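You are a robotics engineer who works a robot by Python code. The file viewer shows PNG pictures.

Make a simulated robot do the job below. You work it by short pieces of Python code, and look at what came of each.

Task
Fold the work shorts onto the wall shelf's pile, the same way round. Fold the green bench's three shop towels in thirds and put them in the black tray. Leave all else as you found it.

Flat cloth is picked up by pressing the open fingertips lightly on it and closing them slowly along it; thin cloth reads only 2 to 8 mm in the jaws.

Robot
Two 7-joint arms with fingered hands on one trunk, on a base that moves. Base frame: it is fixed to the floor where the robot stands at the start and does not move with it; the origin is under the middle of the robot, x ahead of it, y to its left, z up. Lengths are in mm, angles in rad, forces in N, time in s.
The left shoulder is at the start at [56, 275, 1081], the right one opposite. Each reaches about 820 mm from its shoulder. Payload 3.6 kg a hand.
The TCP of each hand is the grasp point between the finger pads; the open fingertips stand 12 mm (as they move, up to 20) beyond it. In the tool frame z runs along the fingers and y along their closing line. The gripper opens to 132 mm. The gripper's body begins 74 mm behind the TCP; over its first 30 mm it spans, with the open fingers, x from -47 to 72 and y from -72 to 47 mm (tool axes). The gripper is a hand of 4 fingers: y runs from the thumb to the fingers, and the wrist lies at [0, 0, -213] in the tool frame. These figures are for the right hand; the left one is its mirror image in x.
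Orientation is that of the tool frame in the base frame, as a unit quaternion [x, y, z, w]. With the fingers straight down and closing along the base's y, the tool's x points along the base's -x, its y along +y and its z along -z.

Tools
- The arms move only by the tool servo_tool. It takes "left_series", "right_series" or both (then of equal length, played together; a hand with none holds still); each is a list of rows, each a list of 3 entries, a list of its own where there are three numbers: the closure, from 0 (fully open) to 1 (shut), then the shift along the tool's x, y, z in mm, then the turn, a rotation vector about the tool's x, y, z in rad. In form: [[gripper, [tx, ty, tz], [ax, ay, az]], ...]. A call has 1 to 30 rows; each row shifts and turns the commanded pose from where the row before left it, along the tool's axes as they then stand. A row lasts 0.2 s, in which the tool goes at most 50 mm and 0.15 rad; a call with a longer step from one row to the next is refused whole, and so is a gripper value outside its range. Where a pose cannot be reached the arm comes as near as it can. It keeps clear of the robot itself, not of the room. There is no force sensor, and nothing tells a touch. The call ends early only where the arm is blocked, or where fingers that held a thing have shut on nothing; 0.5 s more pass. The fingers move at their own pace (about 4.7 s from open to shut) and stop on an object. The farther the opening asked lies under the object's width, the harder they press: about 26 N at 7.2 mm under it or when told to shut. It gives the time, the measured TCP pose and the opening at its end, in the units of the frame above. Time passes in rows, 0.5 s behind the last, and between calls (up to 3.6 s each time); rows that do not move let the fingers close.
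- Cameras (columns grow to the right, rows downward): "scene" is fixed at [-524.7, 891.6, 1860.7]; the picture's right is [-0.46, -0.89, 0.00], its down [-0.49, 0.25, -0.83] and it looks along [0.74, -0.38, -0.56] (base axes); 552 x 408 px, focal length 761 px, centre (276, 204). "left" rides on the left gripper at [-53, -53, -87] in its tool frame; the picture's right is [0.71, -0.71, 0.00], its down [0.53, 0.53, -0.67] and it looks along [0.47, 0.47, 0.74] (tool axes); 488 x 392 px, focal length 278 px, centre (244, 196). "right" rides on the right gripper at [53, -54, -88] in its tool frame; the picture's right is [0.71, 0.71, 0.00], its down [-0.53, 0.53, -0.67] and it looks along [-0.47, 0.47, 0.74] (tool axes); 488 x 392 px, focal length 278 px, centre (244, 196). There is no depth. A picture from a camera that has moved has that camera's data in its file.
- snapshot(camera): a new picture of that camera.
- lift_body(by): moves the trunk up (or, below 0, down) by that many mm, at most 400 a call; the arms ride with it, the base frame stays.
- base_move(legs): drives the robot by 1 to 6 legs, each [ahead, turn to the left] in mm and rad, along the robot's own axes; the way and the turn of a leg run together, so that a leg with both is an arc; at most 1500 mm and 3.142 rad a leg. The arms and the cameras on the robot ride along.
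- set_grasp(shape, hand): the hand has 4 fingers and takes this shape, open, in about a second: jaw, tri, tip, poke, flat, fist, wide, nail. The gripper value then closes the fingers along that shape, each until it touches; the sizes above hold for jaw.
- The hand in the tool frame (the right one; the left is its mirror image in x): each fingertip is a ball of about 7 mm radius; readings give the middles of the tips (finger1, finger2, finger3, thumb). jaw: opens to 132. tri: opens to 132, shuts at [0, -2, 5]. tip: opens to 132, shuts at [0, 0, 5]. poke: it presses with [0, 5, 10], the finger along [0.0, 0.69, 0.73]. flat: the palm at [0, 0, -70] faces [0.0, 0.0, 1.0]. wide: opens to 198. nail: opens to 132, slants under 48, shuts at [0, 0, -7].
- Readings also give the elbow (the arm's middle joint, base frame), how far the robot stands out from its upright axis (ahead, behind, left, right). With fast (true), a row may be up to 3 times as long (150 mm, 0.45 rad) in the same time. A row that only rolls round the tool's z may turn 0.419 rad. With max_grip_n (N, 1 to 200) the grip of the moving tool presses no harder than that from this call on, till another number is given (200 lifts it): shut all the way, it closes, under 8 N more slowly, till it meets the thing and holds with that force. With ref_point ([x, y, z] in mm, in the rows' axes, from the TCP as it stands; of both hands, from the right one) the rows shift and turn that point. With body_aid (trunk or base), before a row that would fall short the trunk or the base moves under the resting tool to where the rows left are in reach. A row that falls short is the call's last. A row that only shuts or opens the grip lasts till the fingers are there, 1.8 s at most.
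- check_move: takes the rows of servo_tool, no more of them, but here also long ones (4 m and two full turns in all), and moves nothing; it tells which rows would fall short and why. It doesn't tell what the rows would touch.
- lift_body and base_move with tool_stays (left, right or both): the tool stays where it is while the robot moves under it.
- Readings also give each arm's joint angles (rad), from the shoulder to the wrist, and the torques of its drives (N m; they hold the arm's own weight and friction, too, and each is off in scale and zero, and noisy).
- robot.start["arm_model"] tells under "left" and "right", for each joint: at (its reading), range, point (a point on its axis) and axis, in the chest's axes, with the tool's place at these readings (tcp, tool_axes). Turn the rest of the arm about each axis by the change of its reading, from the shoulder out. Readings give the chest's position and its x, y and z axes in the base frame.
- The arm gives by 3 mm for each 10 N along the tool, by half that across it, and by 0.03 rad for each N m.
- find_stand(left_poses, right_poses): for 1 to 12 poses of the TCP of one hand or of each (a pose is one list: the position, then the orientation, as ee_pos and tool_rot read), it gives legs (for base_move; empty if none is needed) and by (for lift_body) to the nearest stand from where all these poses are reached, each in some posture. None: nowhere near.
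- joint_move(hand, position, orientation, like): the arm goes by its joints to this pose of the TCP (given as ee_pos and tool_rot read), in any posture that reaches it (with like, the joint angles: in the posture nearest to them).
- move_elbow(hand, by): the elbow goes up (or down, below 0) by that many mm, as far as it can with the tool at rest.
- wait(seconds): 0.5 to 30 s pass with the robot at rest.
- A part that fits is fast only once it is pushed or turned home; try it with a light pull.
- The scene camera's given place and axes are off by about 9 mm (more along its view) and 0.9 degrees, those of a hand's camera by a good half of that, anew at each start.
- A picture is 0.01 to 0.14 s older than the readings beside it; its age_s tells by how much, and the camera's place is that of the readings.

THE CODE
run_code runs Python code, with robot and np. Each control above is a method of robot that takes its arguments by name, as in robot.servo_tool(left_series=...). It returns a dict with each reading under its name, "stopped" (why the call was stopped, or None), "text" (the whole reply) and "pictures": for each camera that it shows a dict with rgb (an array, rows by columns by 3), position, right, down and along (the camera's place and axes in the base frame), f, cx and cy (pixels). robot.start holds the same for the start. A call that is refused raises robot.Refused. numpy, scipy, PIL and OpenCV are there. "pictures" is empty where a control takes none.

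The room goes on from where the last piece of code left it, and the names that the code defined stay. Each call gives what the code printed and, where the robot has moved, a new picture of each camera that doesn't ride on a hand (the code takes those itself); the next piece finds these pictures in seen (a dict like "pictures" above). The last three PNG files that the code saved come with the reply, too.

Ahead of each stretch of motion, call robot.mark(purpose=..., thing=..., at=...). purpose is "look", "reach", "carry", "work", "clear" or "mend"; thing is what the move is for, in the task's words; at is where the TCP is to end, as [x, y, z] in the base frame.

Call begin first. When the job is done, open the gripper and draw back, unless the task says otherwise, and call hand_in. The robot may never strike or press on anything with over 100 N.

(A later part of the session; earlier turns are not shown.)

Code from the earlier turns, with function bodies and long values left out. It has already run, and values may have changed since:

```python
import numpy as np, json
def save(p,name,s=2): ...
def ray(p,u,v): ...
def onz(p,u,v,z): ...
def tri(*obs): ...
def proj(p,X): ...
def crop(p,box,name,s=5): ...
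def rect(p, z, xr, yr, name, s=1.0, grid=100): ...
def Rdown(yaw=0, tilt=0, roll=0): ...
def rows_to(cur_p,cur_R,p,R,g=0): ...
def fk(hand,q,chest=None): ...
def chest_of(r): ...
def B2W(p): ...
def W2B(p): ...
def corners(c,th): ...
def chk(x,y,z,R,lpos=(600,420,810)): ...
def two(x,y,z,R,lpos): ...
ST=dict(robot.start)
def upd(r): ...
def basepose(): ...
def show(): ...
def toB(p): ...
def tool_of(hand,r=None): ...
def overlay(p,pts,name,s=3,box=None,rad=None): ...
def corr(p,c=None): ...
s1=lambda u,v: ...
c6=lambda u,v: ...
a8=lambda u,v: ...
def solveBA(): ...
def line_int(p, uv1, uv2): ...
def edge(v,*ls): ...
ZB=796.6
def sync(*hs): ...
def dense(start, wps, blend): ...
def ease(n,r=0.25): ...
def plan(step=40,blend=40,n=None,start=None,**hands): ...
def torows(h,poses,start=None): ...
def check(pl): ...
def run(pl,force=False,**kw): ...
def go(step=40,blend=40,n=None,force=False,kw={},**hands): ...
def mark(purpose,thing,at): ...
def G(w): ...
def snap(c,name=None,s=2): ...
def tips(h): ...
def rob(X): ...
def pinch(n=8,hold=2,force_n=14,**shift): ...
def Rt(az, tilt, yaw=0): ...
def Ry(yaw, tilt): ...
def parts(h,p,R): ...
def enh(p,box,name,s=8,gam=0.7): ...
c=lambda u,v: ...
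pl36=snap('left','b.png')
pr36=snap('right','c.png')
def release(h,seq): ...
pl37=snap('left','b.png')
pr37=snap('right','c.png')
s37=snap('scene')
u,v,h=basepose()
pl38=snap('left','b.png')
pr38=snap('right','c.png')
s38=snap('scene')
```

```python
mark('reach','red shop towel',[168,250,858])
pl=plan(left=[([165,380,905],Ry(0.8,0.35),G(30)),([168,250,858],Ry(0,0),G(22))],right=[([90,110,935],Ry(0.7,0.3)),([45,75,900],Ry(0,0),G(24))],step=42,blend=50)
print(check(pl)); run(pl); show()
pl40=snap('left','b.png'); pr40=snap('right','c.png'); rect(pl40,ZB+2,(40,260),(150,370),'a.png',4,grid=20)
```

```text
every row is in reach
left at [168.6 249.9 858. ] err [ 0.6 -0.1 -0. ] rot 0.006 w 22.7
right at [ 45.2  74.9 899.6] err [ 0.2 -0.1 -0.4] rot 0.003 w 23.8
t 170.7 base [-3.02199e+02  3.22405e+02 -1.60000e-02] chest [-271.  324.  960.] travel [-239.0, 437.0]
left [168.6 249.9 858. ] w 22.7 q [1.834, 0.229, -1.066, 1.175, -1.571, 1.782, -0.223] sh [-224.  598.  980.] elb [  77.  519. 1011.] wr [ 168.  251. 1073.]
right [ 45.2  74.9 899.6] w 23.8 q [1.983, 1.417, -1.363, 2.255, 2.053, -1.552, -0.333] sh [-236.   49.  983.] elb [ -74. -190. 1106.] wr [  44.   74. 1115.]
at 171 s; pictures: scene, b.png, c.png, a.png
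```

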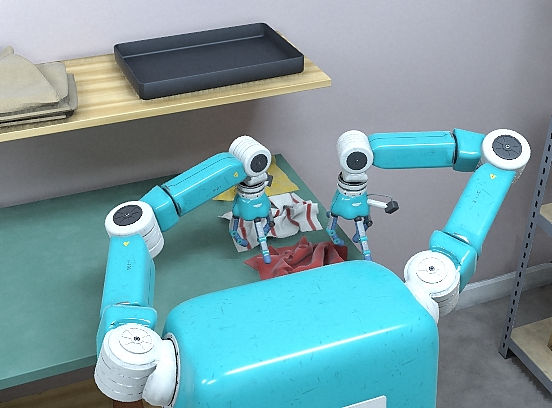

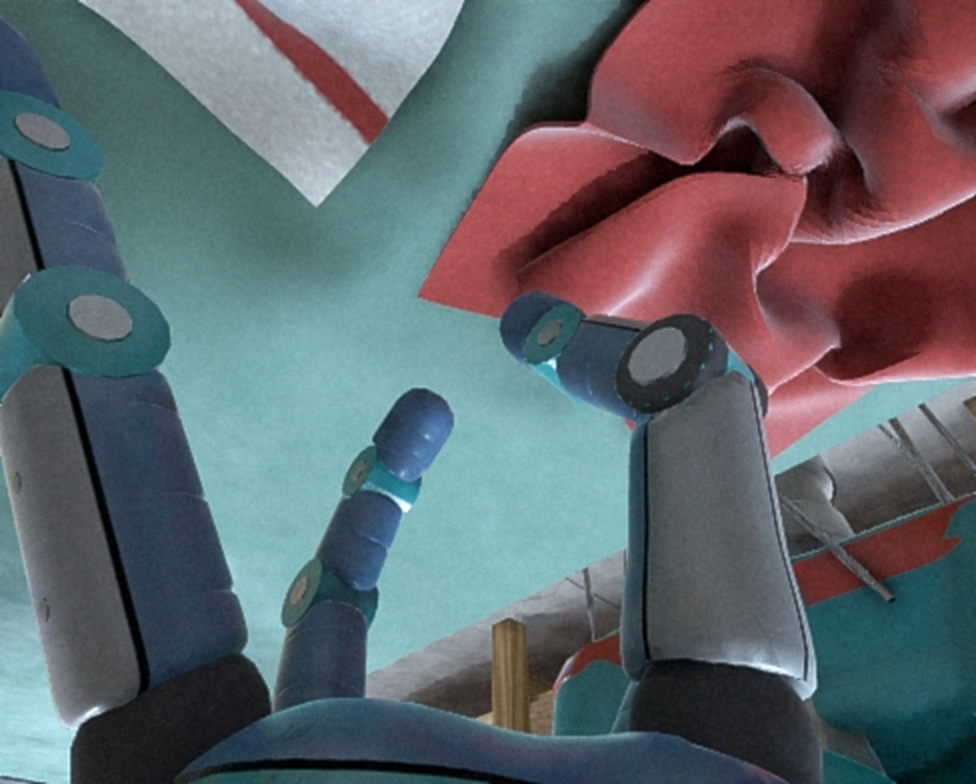

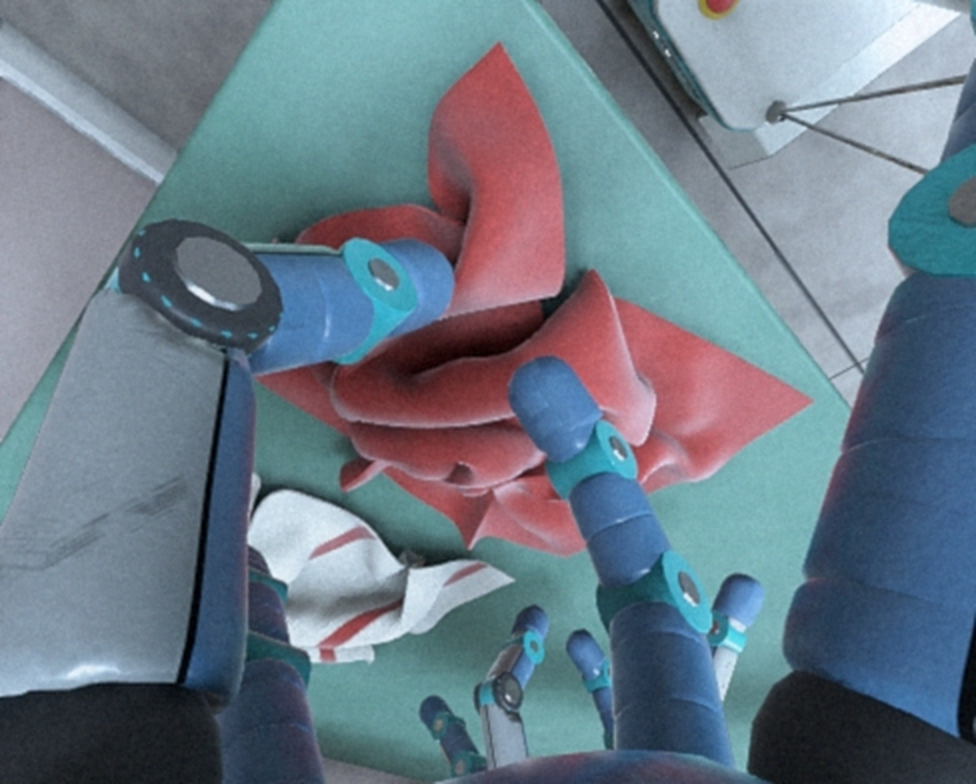

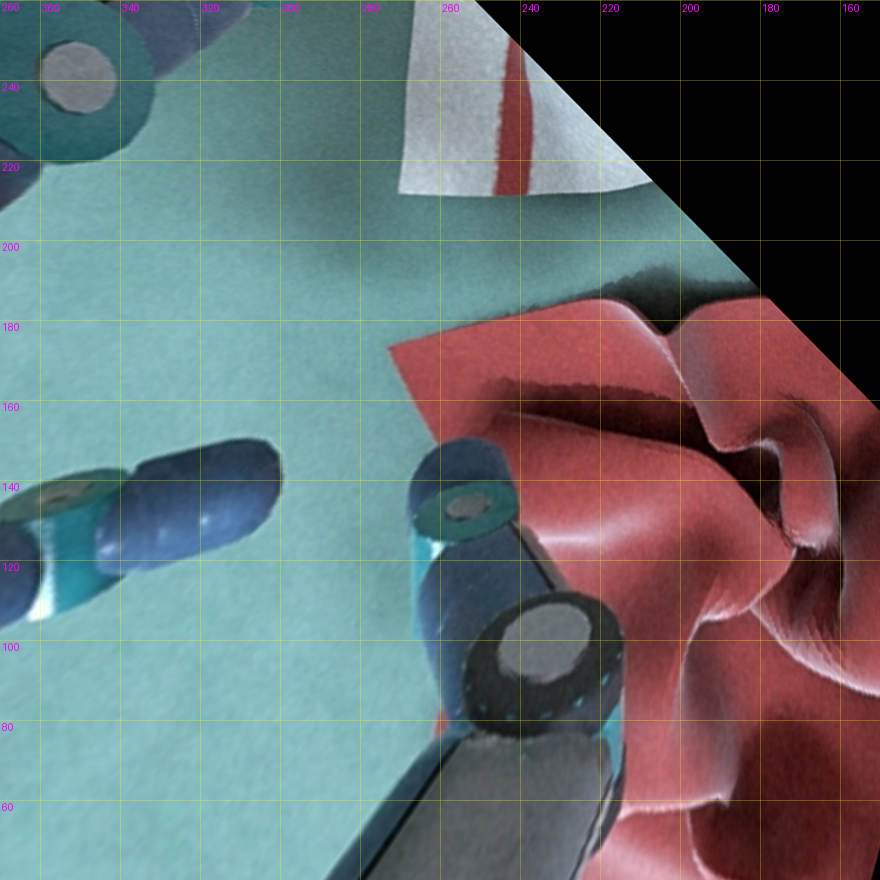

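```python
show()
ps=snap('scene','s.png',2)
pl_=snap('left','l.png',2)
pr_=snap('right','r.png',2)
```

```text
t 170.7 base [-3.02199e+02  3.22405e+02 -1.60000e-02] chest [-271.  324.  960.] travel [-239.0, 437.0]
left [168.6 249.9 858. ] w 22.7 q [1.834, 0.229, -1.066, 1.175, -1.571, 1.782, -0.223] sh [-224.  598.  980.] elb [  77.  519. 1011.] wr [ 168.  251. 1073.]
right [ 45.2  74.9 899.6] w 23.8 q [1.983, 1.417, -1.363, 2.255, 2.053, -1.552, -0.333] sh [-236.   49.  983.] elb [ -74. -190. 1106.] wr [  44.   74. 1115.]
at 171 s; pictures: s.png, l.png, r.png
```

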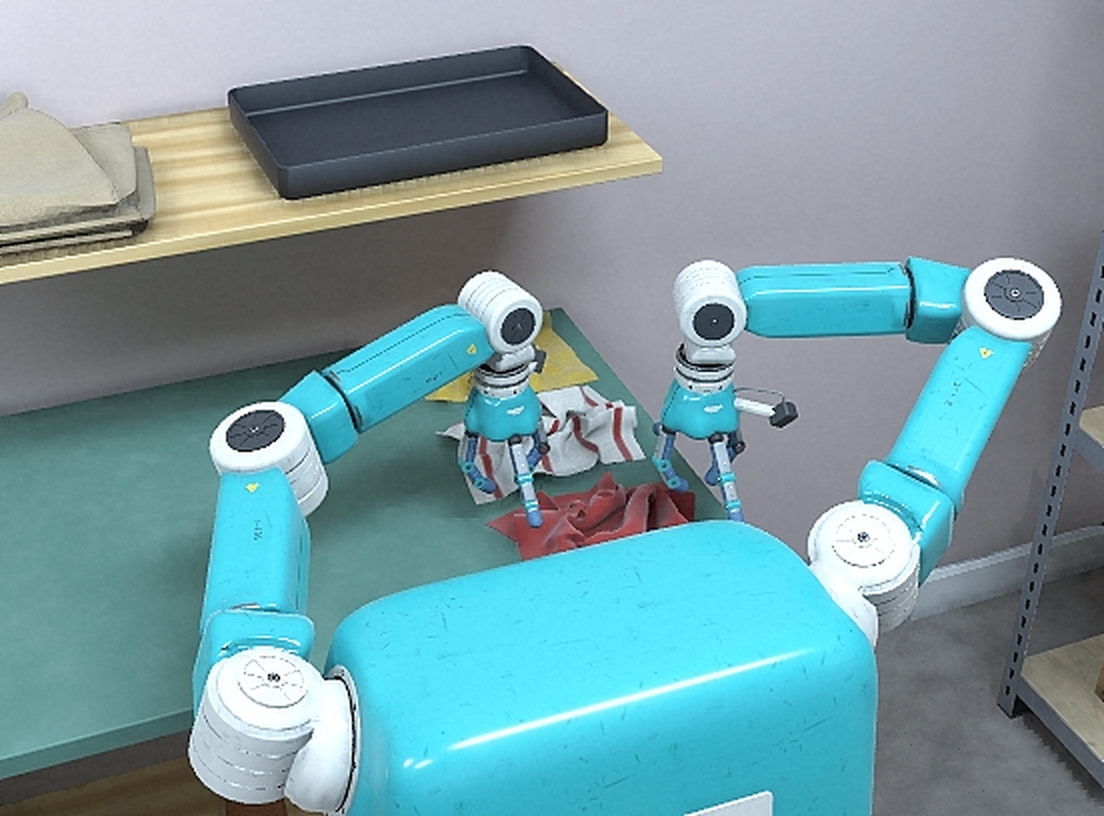

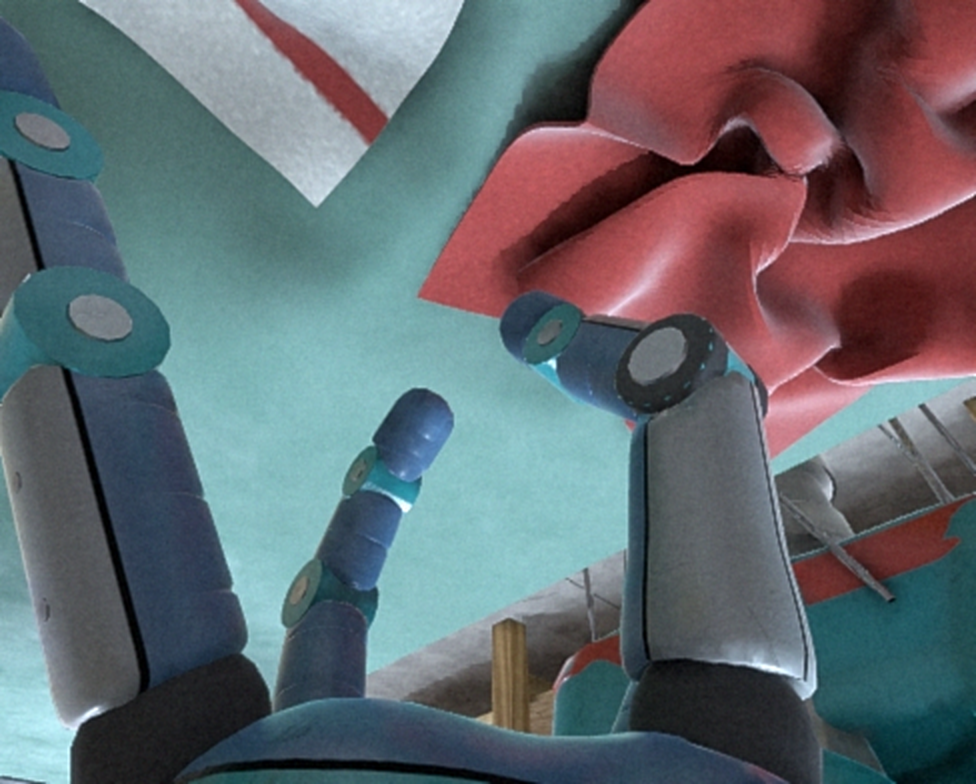

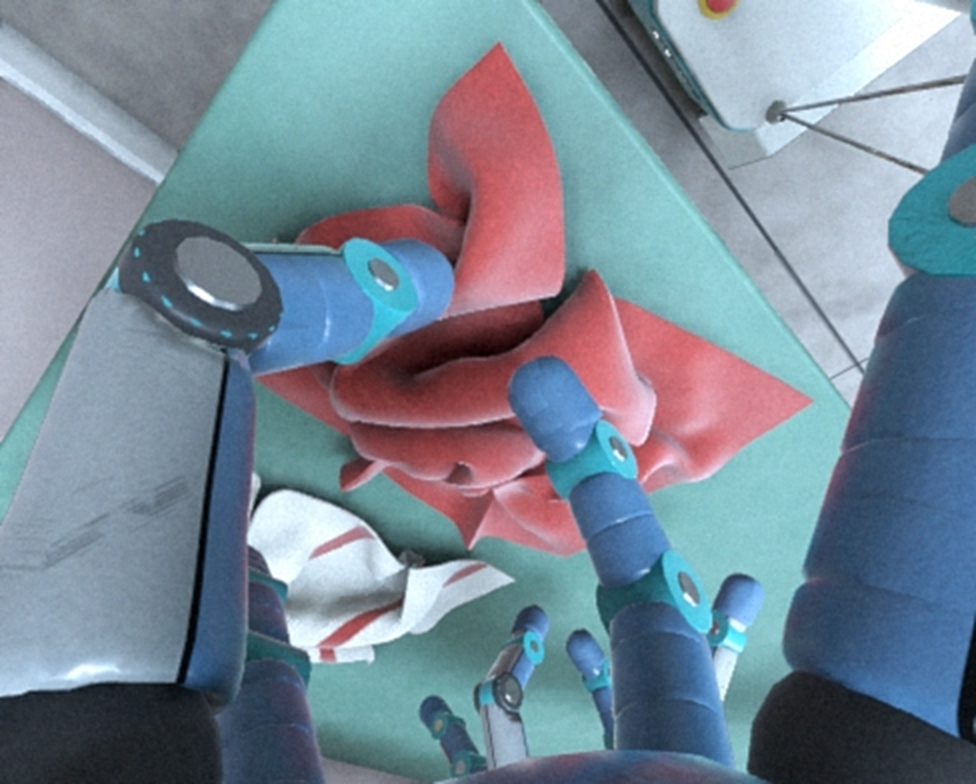

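```python
mark('reach','red shop towel',[170,247,808])
go(step=22,left=[([170,247,807.5],Ry(0,0),G(23))])
print(tips('left'))
```

```text
left at [169.7 246.5 809.4] err [-0.3 -0.5  1.9] rot 0.008 w 23.0
[[259.98465705 247.09785536 814.43186751]
 [169.28907433 263.6169382  804.0626257 ]
 [ 76.48318662 245.928833   817.96651509]
 [169.58847704 229.61961655 804.5343018 ]]
at 172 s; pictures: scene
```

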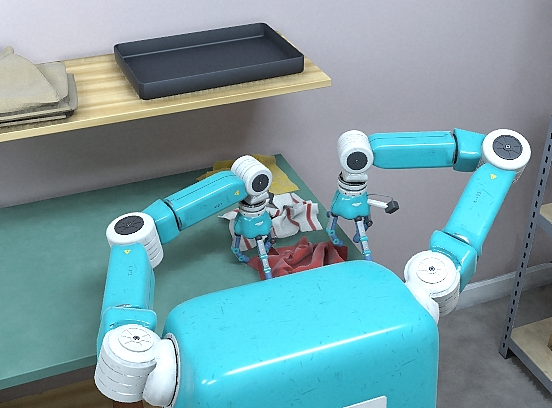

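```python
pinch(n=7,hold=2,force_n=15,left=[0,0,-1.5])
pl_=snap('left','l.png',2)
```

```text
left at [170.2 246.6 812.1] err [ 0.2 -0.4  6.1] rot 0.008 w 0.0
at 176 s; pictures: scene, l.png
```

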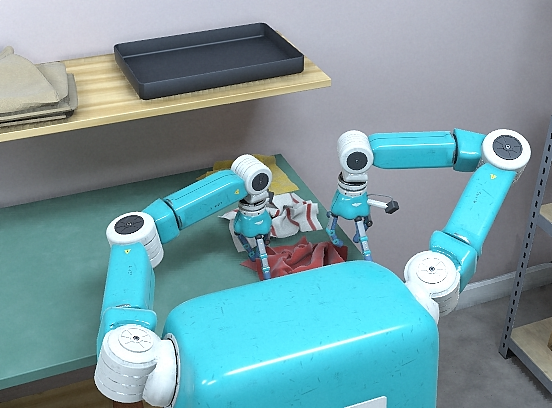

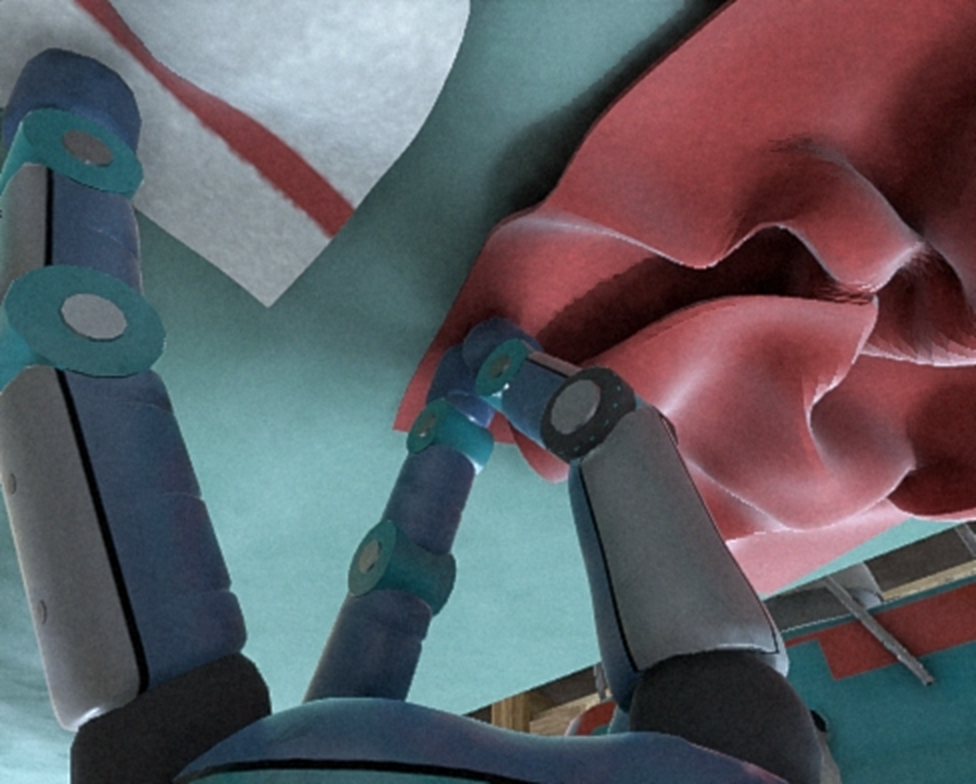

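```python
print(tips('left').round(1), ST['left_width'])
print(onz(pl_,395/2,430/2,798))
pr_=snap('right','r.png',2)
crop(pl_,(170,130,310,260),'c.png',6)
ps=snap('scene'); crop(ps,(215,190,345,300),'c2.png',7)
```

```text
[[251.3 246.4 810.8]
 [170.8 247.4 804.1]
 [ 88.5 246.9 811. ]
 [170.3 241.  803.7]] 0.0
[167.36730977 281.132659   798.        ]
at 176 s; pictures: r.png, c.png, c2.png
```

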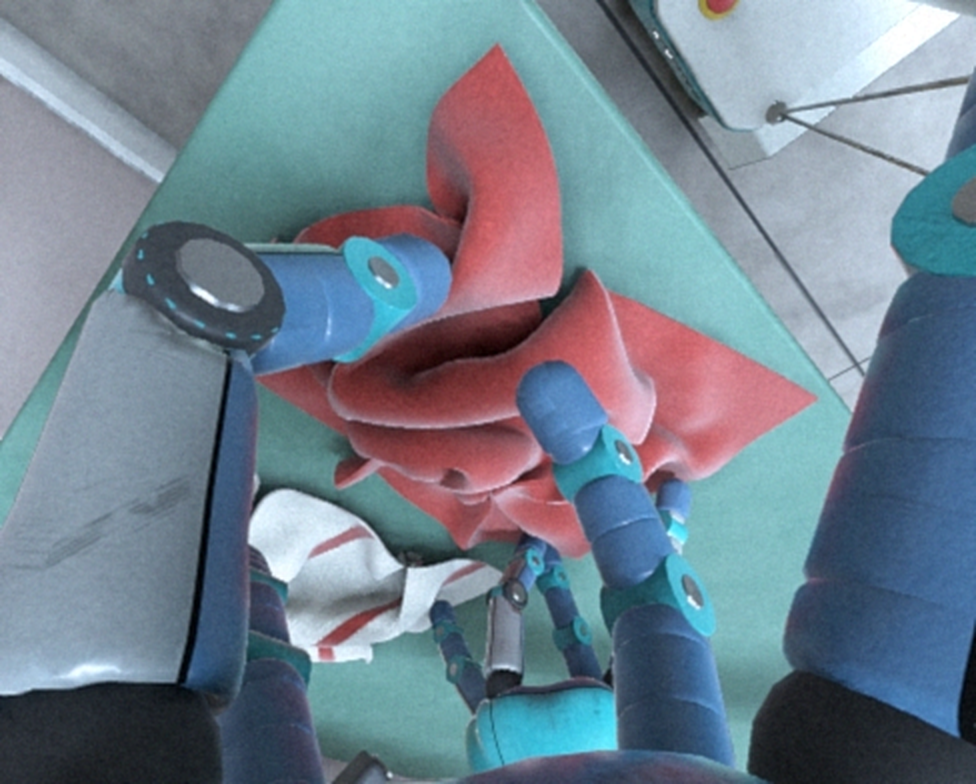

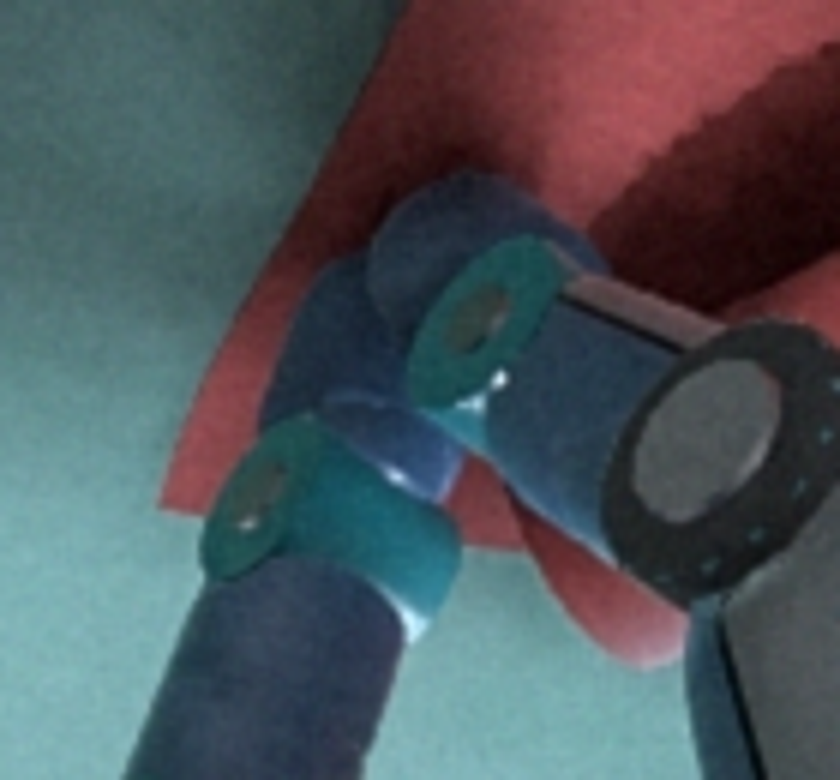

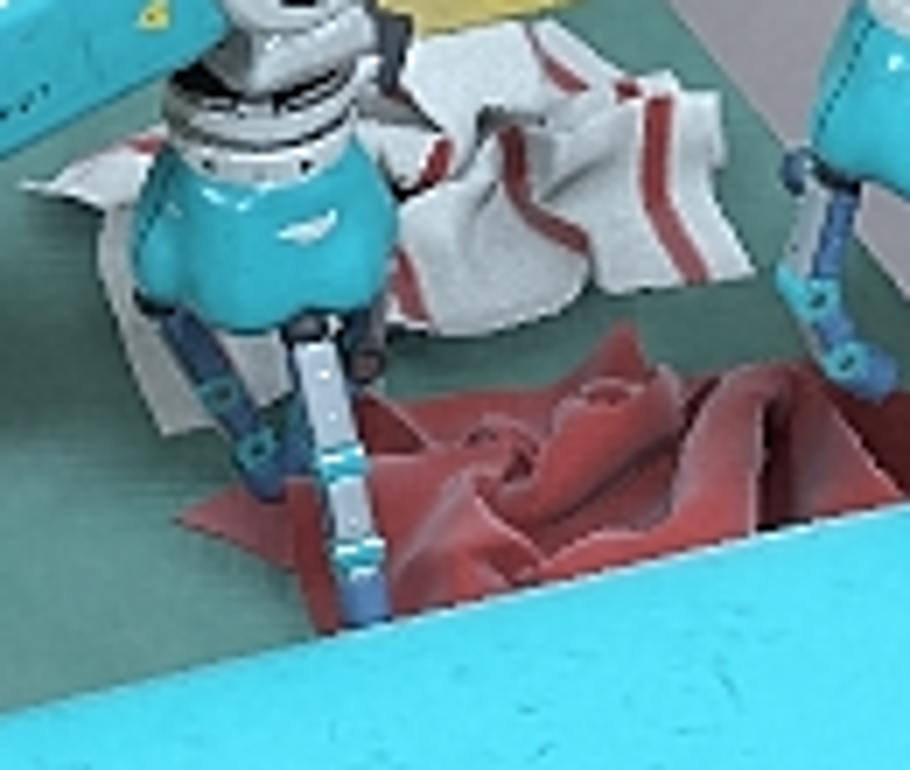

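```python
mark('work','red shop towel',[170,249,828])
go(n=3,left=[([170,249,828],Ry(0,0),1.0)])
print(tips('left').round(1), ST['left_width'])
pl_=snap('left','l.png',2)
ps=snap('scene'); crop(ps,(215,190,345,300),'c2.png',7)
```

```text
left at [170.3 248.9 828.2] err [ 0.3 -0.1  0.2] rot 0.006 w 0.0
[[248.4 249.2 825. ]
 [170.2 251.6 819.5]
 [ 93.3 248.2 825.3]
 [170.3 241.5 820.4]] 0.0
at 178 s; pictures: scene, l.png, c2.png
```

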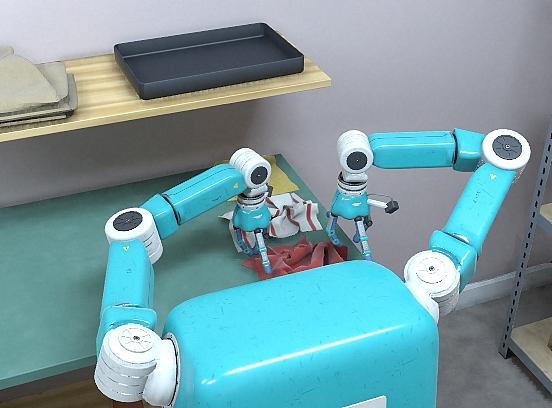

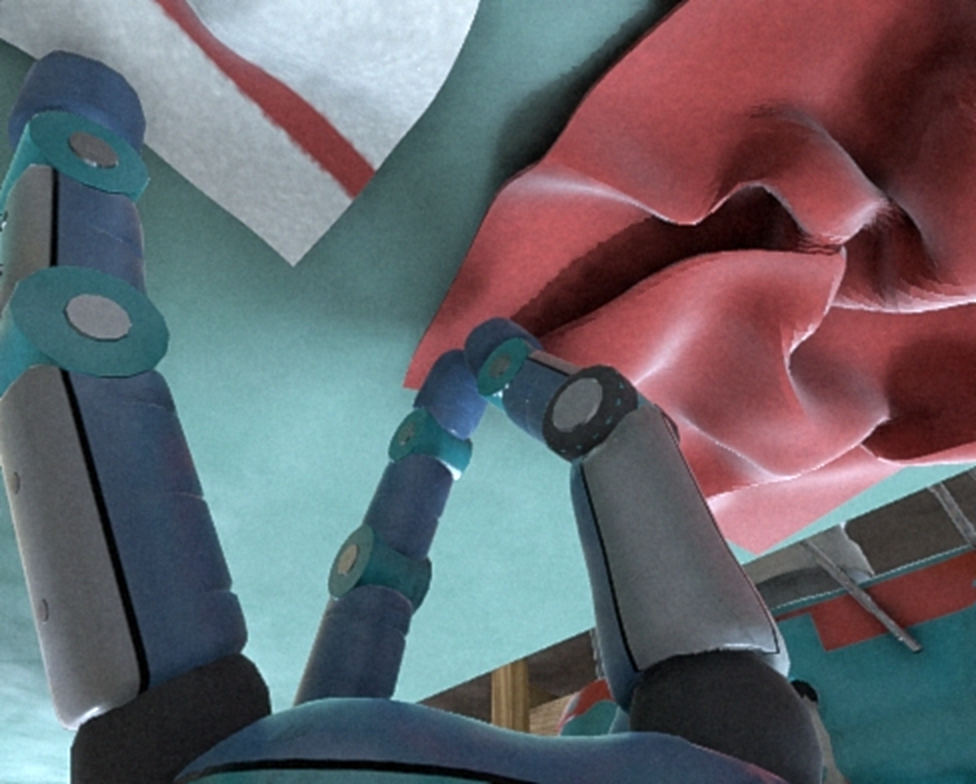

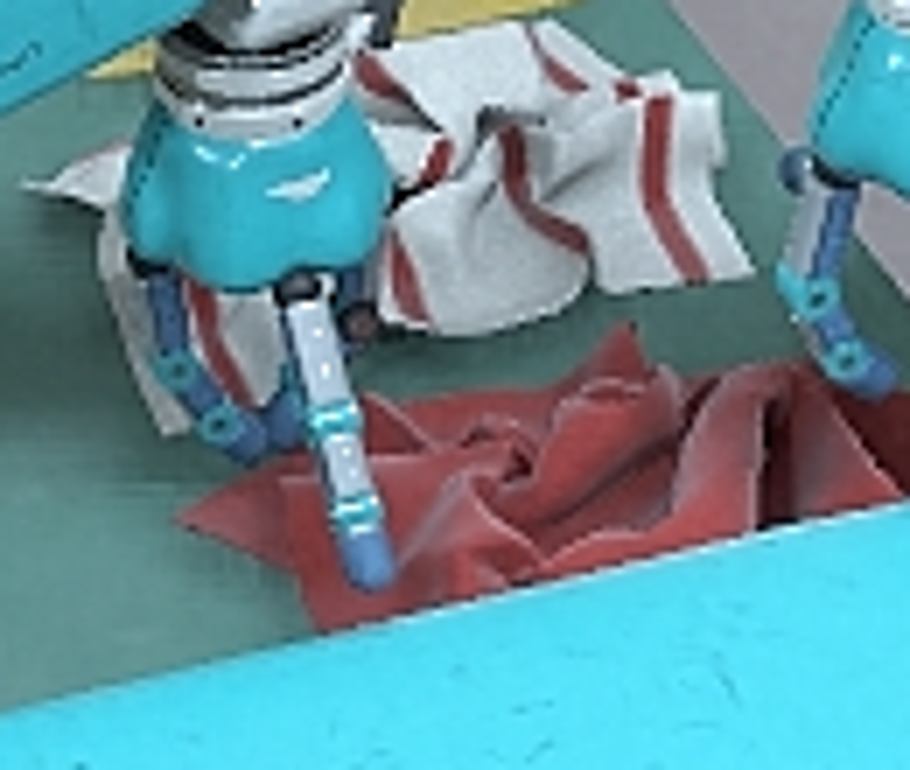

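```python
rect(pl_,798,(90,260),(140,330),'a.png',5,20)
pr_=snap('right'); rect(pr_,798,(-20,260),(0,330),'b.png',3,20)
```

```text
at 179 s; pictures: a.png, b.png
```

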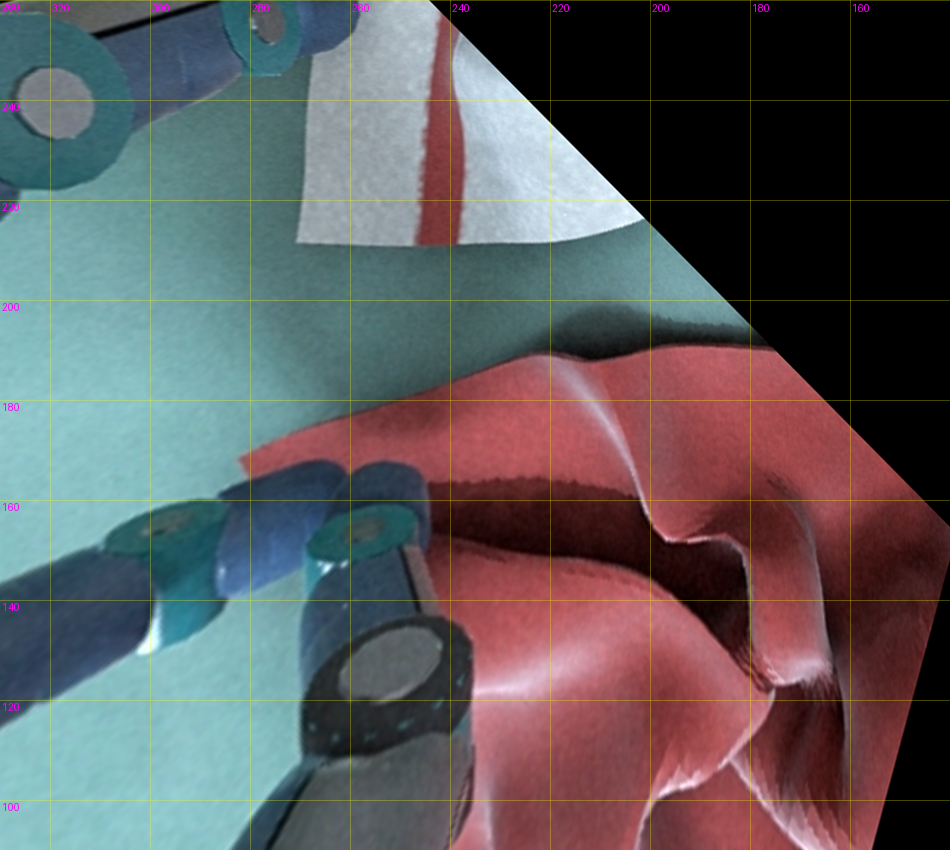

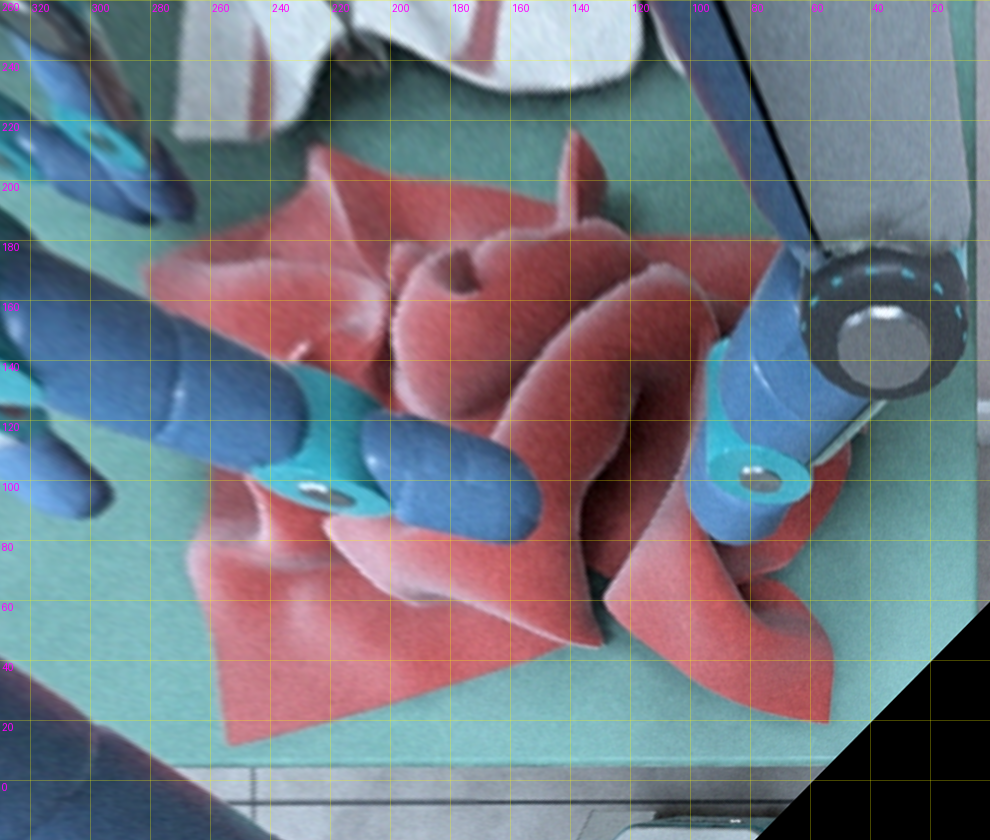

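```python
mark('mend','red shop towel',[167.5,242.5,807])
R=Ry(0.17,0)
run({'left':[(np.array([169,246,828.]),Ry(0.06,0),G(41)),(np.array([168,244,828.]),Ry(0.12,0),G(41)),(np.array([167.5,242.5,827.]),R,G(41)),(np.array([167.5,242.5,826.]),R,G(41)),(np.array([167.5,242.5,824.]),R,G(41)),(np.array([167.5,242.5,821.]),R,G(41)),(np.array([167.5,242.5,817.]),R,G(41)),(np.array([167.5,242.5,811.]),R,G(41)),(np.array([167.5,242.5,806.5]),R,G(41))]})
print(tips('left').round(1), ST['left_width'])
pl_=snap('left','l.png',2)
```

```text
left at [167.9 242.5 809.6] err [ 0.4 -0.   3.1] rot 0.002 w 42.3
[[261.7 258.8 817.7]
 [163.5 268.2 804.6]
 [ 77.4 226.6 816. ]
 [172.3 215.9 804.3]] 42.3
at 182 s; pictures: scene, l.png
```

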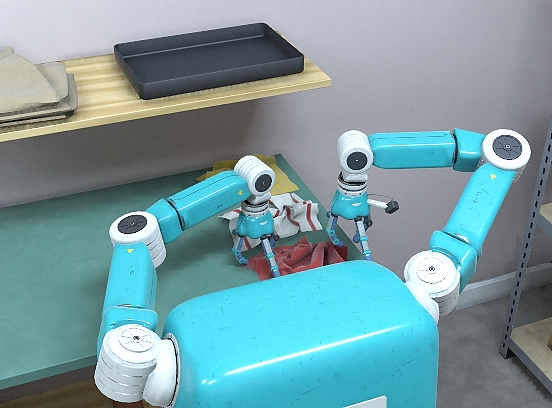

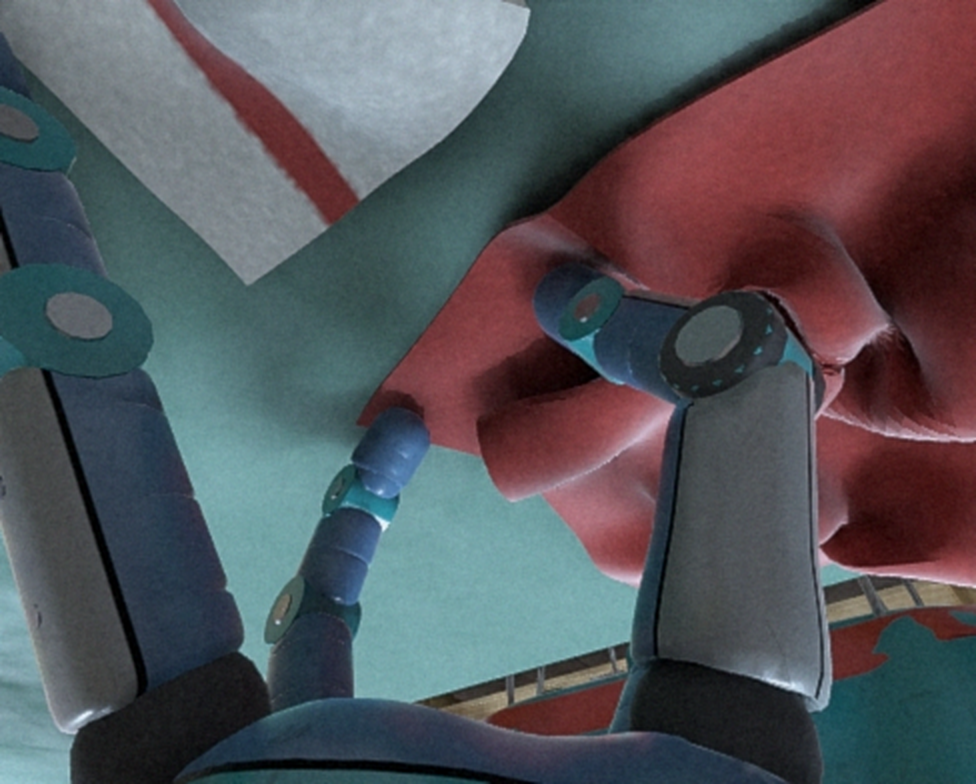

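```python
print(proj(pl_,np.array([163.5,268.2,798.])) , proj(pl_,np.array([172.3,215.9,798.])))
pinch(n=10,hold=2,force_n=15,left=[0,0,1.0])
print(tips('left').round(1), ST['left_width'])
pl_=snap('left','l.png',2)
```

```text
[203.30537562 207.32080737] [283.73513466 143.08792693]
left at [167.9 242.7 807.3] err [ 0.4  0.2 -0.2] rot 0.002 w 11.2
[[245.2 255.5 803.5]
 [166.2 249.8 805.5]
 [ 84.9 228.9 807.7]
 [169.2 237.  805. ]] 11.2
at 186 s; pictures: scene, l.png
```

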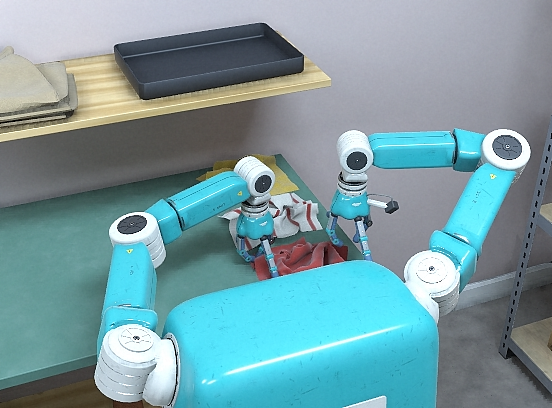

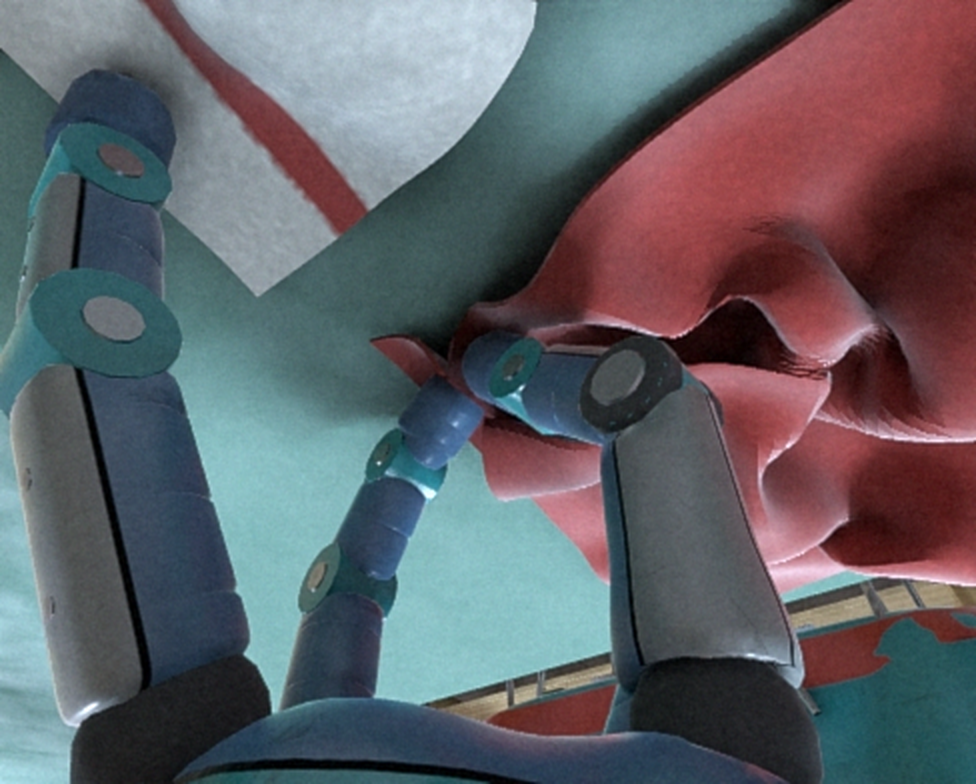

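```python
mark('work','red shop towel',[160,395,865])
go(step=30,blend=25,left=[([166,250,850],Ry(0.2,0),1.0),([160,395,868],Ry(0.8,0),1.0)],
   right=[([42,110,895],Ry(0.05,0),G(40)),([38,205,872],Ry(0.3,0),G(44))])
pl_=snap('left','l.png',2); pr_=snap('right','r.png',2)
rect(pr_,798,(-20,260),(60,400),'b.png',3,20)
```

```text
left at [160.7 394.8 867.3] err [ 0.7 -0.2 -0.7] rot 0.008 w 11.2
right at [ 38.1 204.9 871.6] err [ 0.1 -0.1 -0.4] rot 0.004 w 42.3
at 189 s; pictures: scene, l.png, r.png, b.png
```

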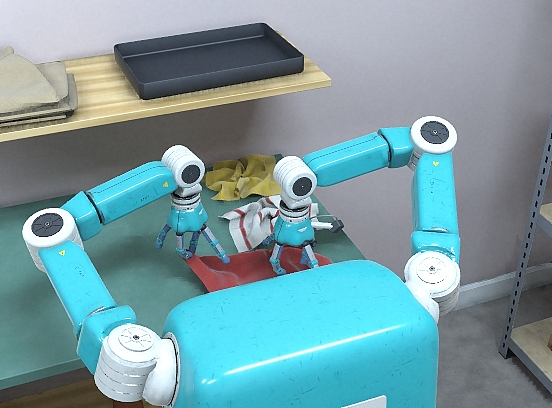

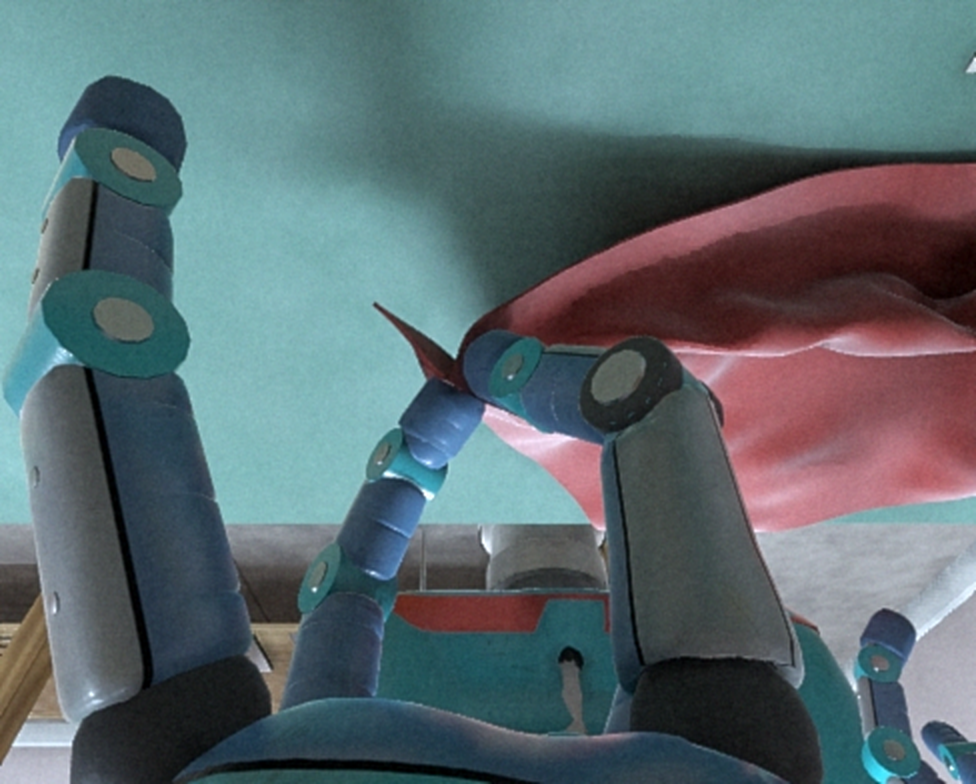

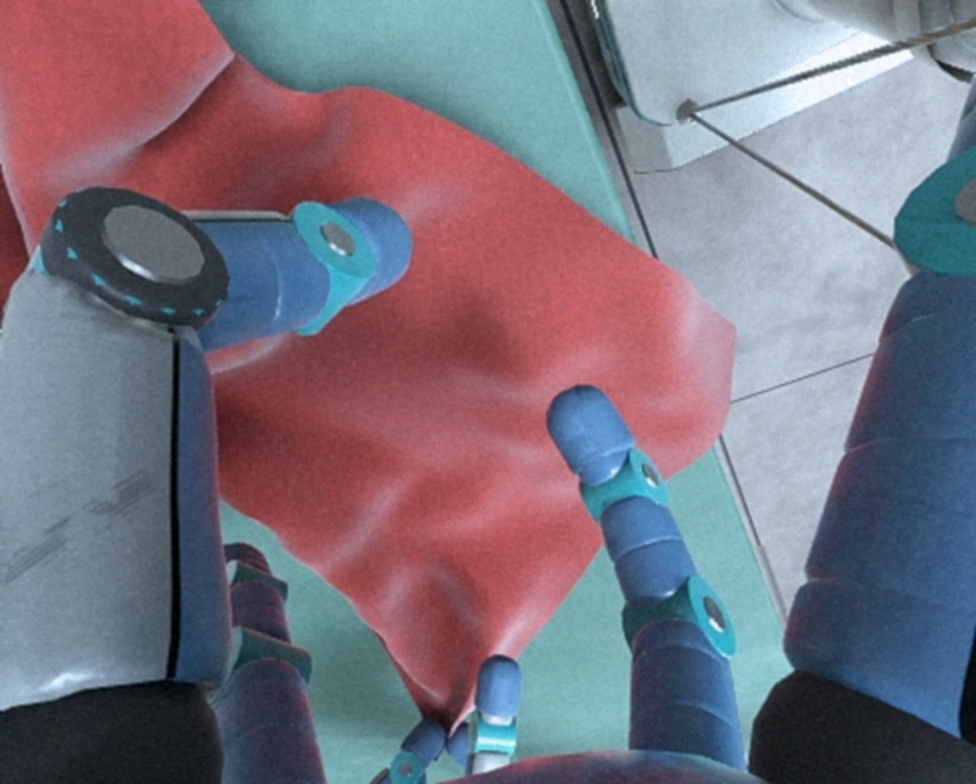

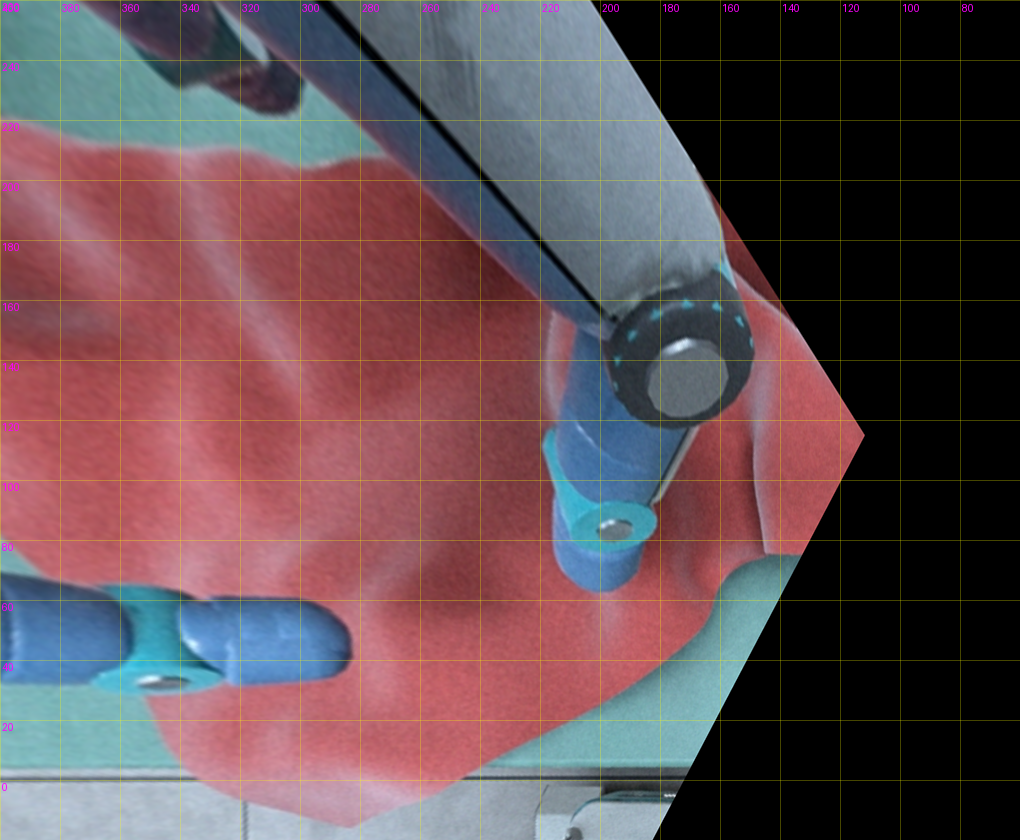

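```python
ps=snap('scene'); crop(ps,(150,140,370,310),'c2.png',5)
rect(ps,800,(60,620),(-20,520),'a.png',1.8,50)
```

```text
at 189 s; pictures: c2.png, a.png
```

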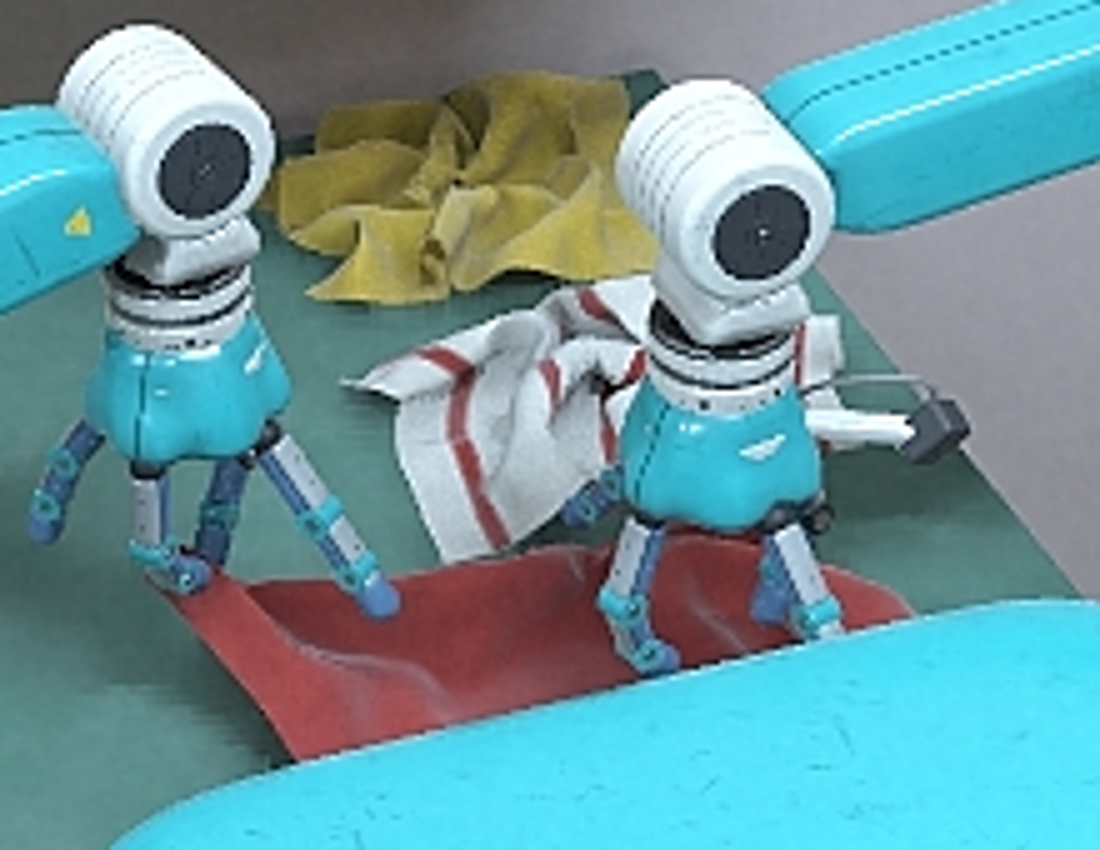

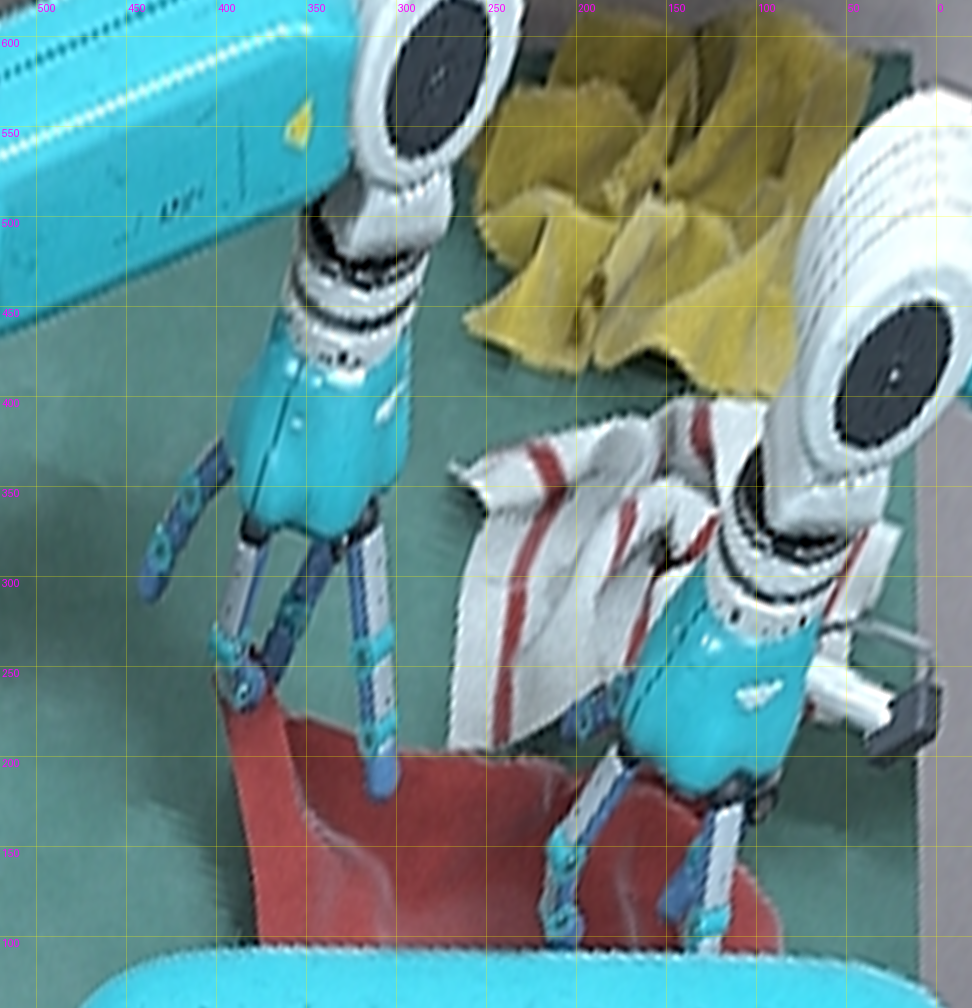

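```python
mark('work','red shop towel',[240,432,858])
go(step=22,blend=25,left=[([240,432,858],Ry(1.1,0),1.0)],
   right=[([45,335,865],Ry(0.2,0),G(44))])
pl_=snap('left','l.png',2); pr_=snap('right','r.png',2)
rect(pr_,798,(-20,260),(160,500),'b.png',3,20)
```

```text
left at [240.1 431.9 857.1] err [ 0.1 -0.1 -0.9] rot 0.004 w 11.2
right at [ 45.8 334.9 863.5] err [ 0.8 -0.1 -1.5] rot 0.002 w 42.3
at 192 s; pictures: scene, l.png, r.png, b.png
```

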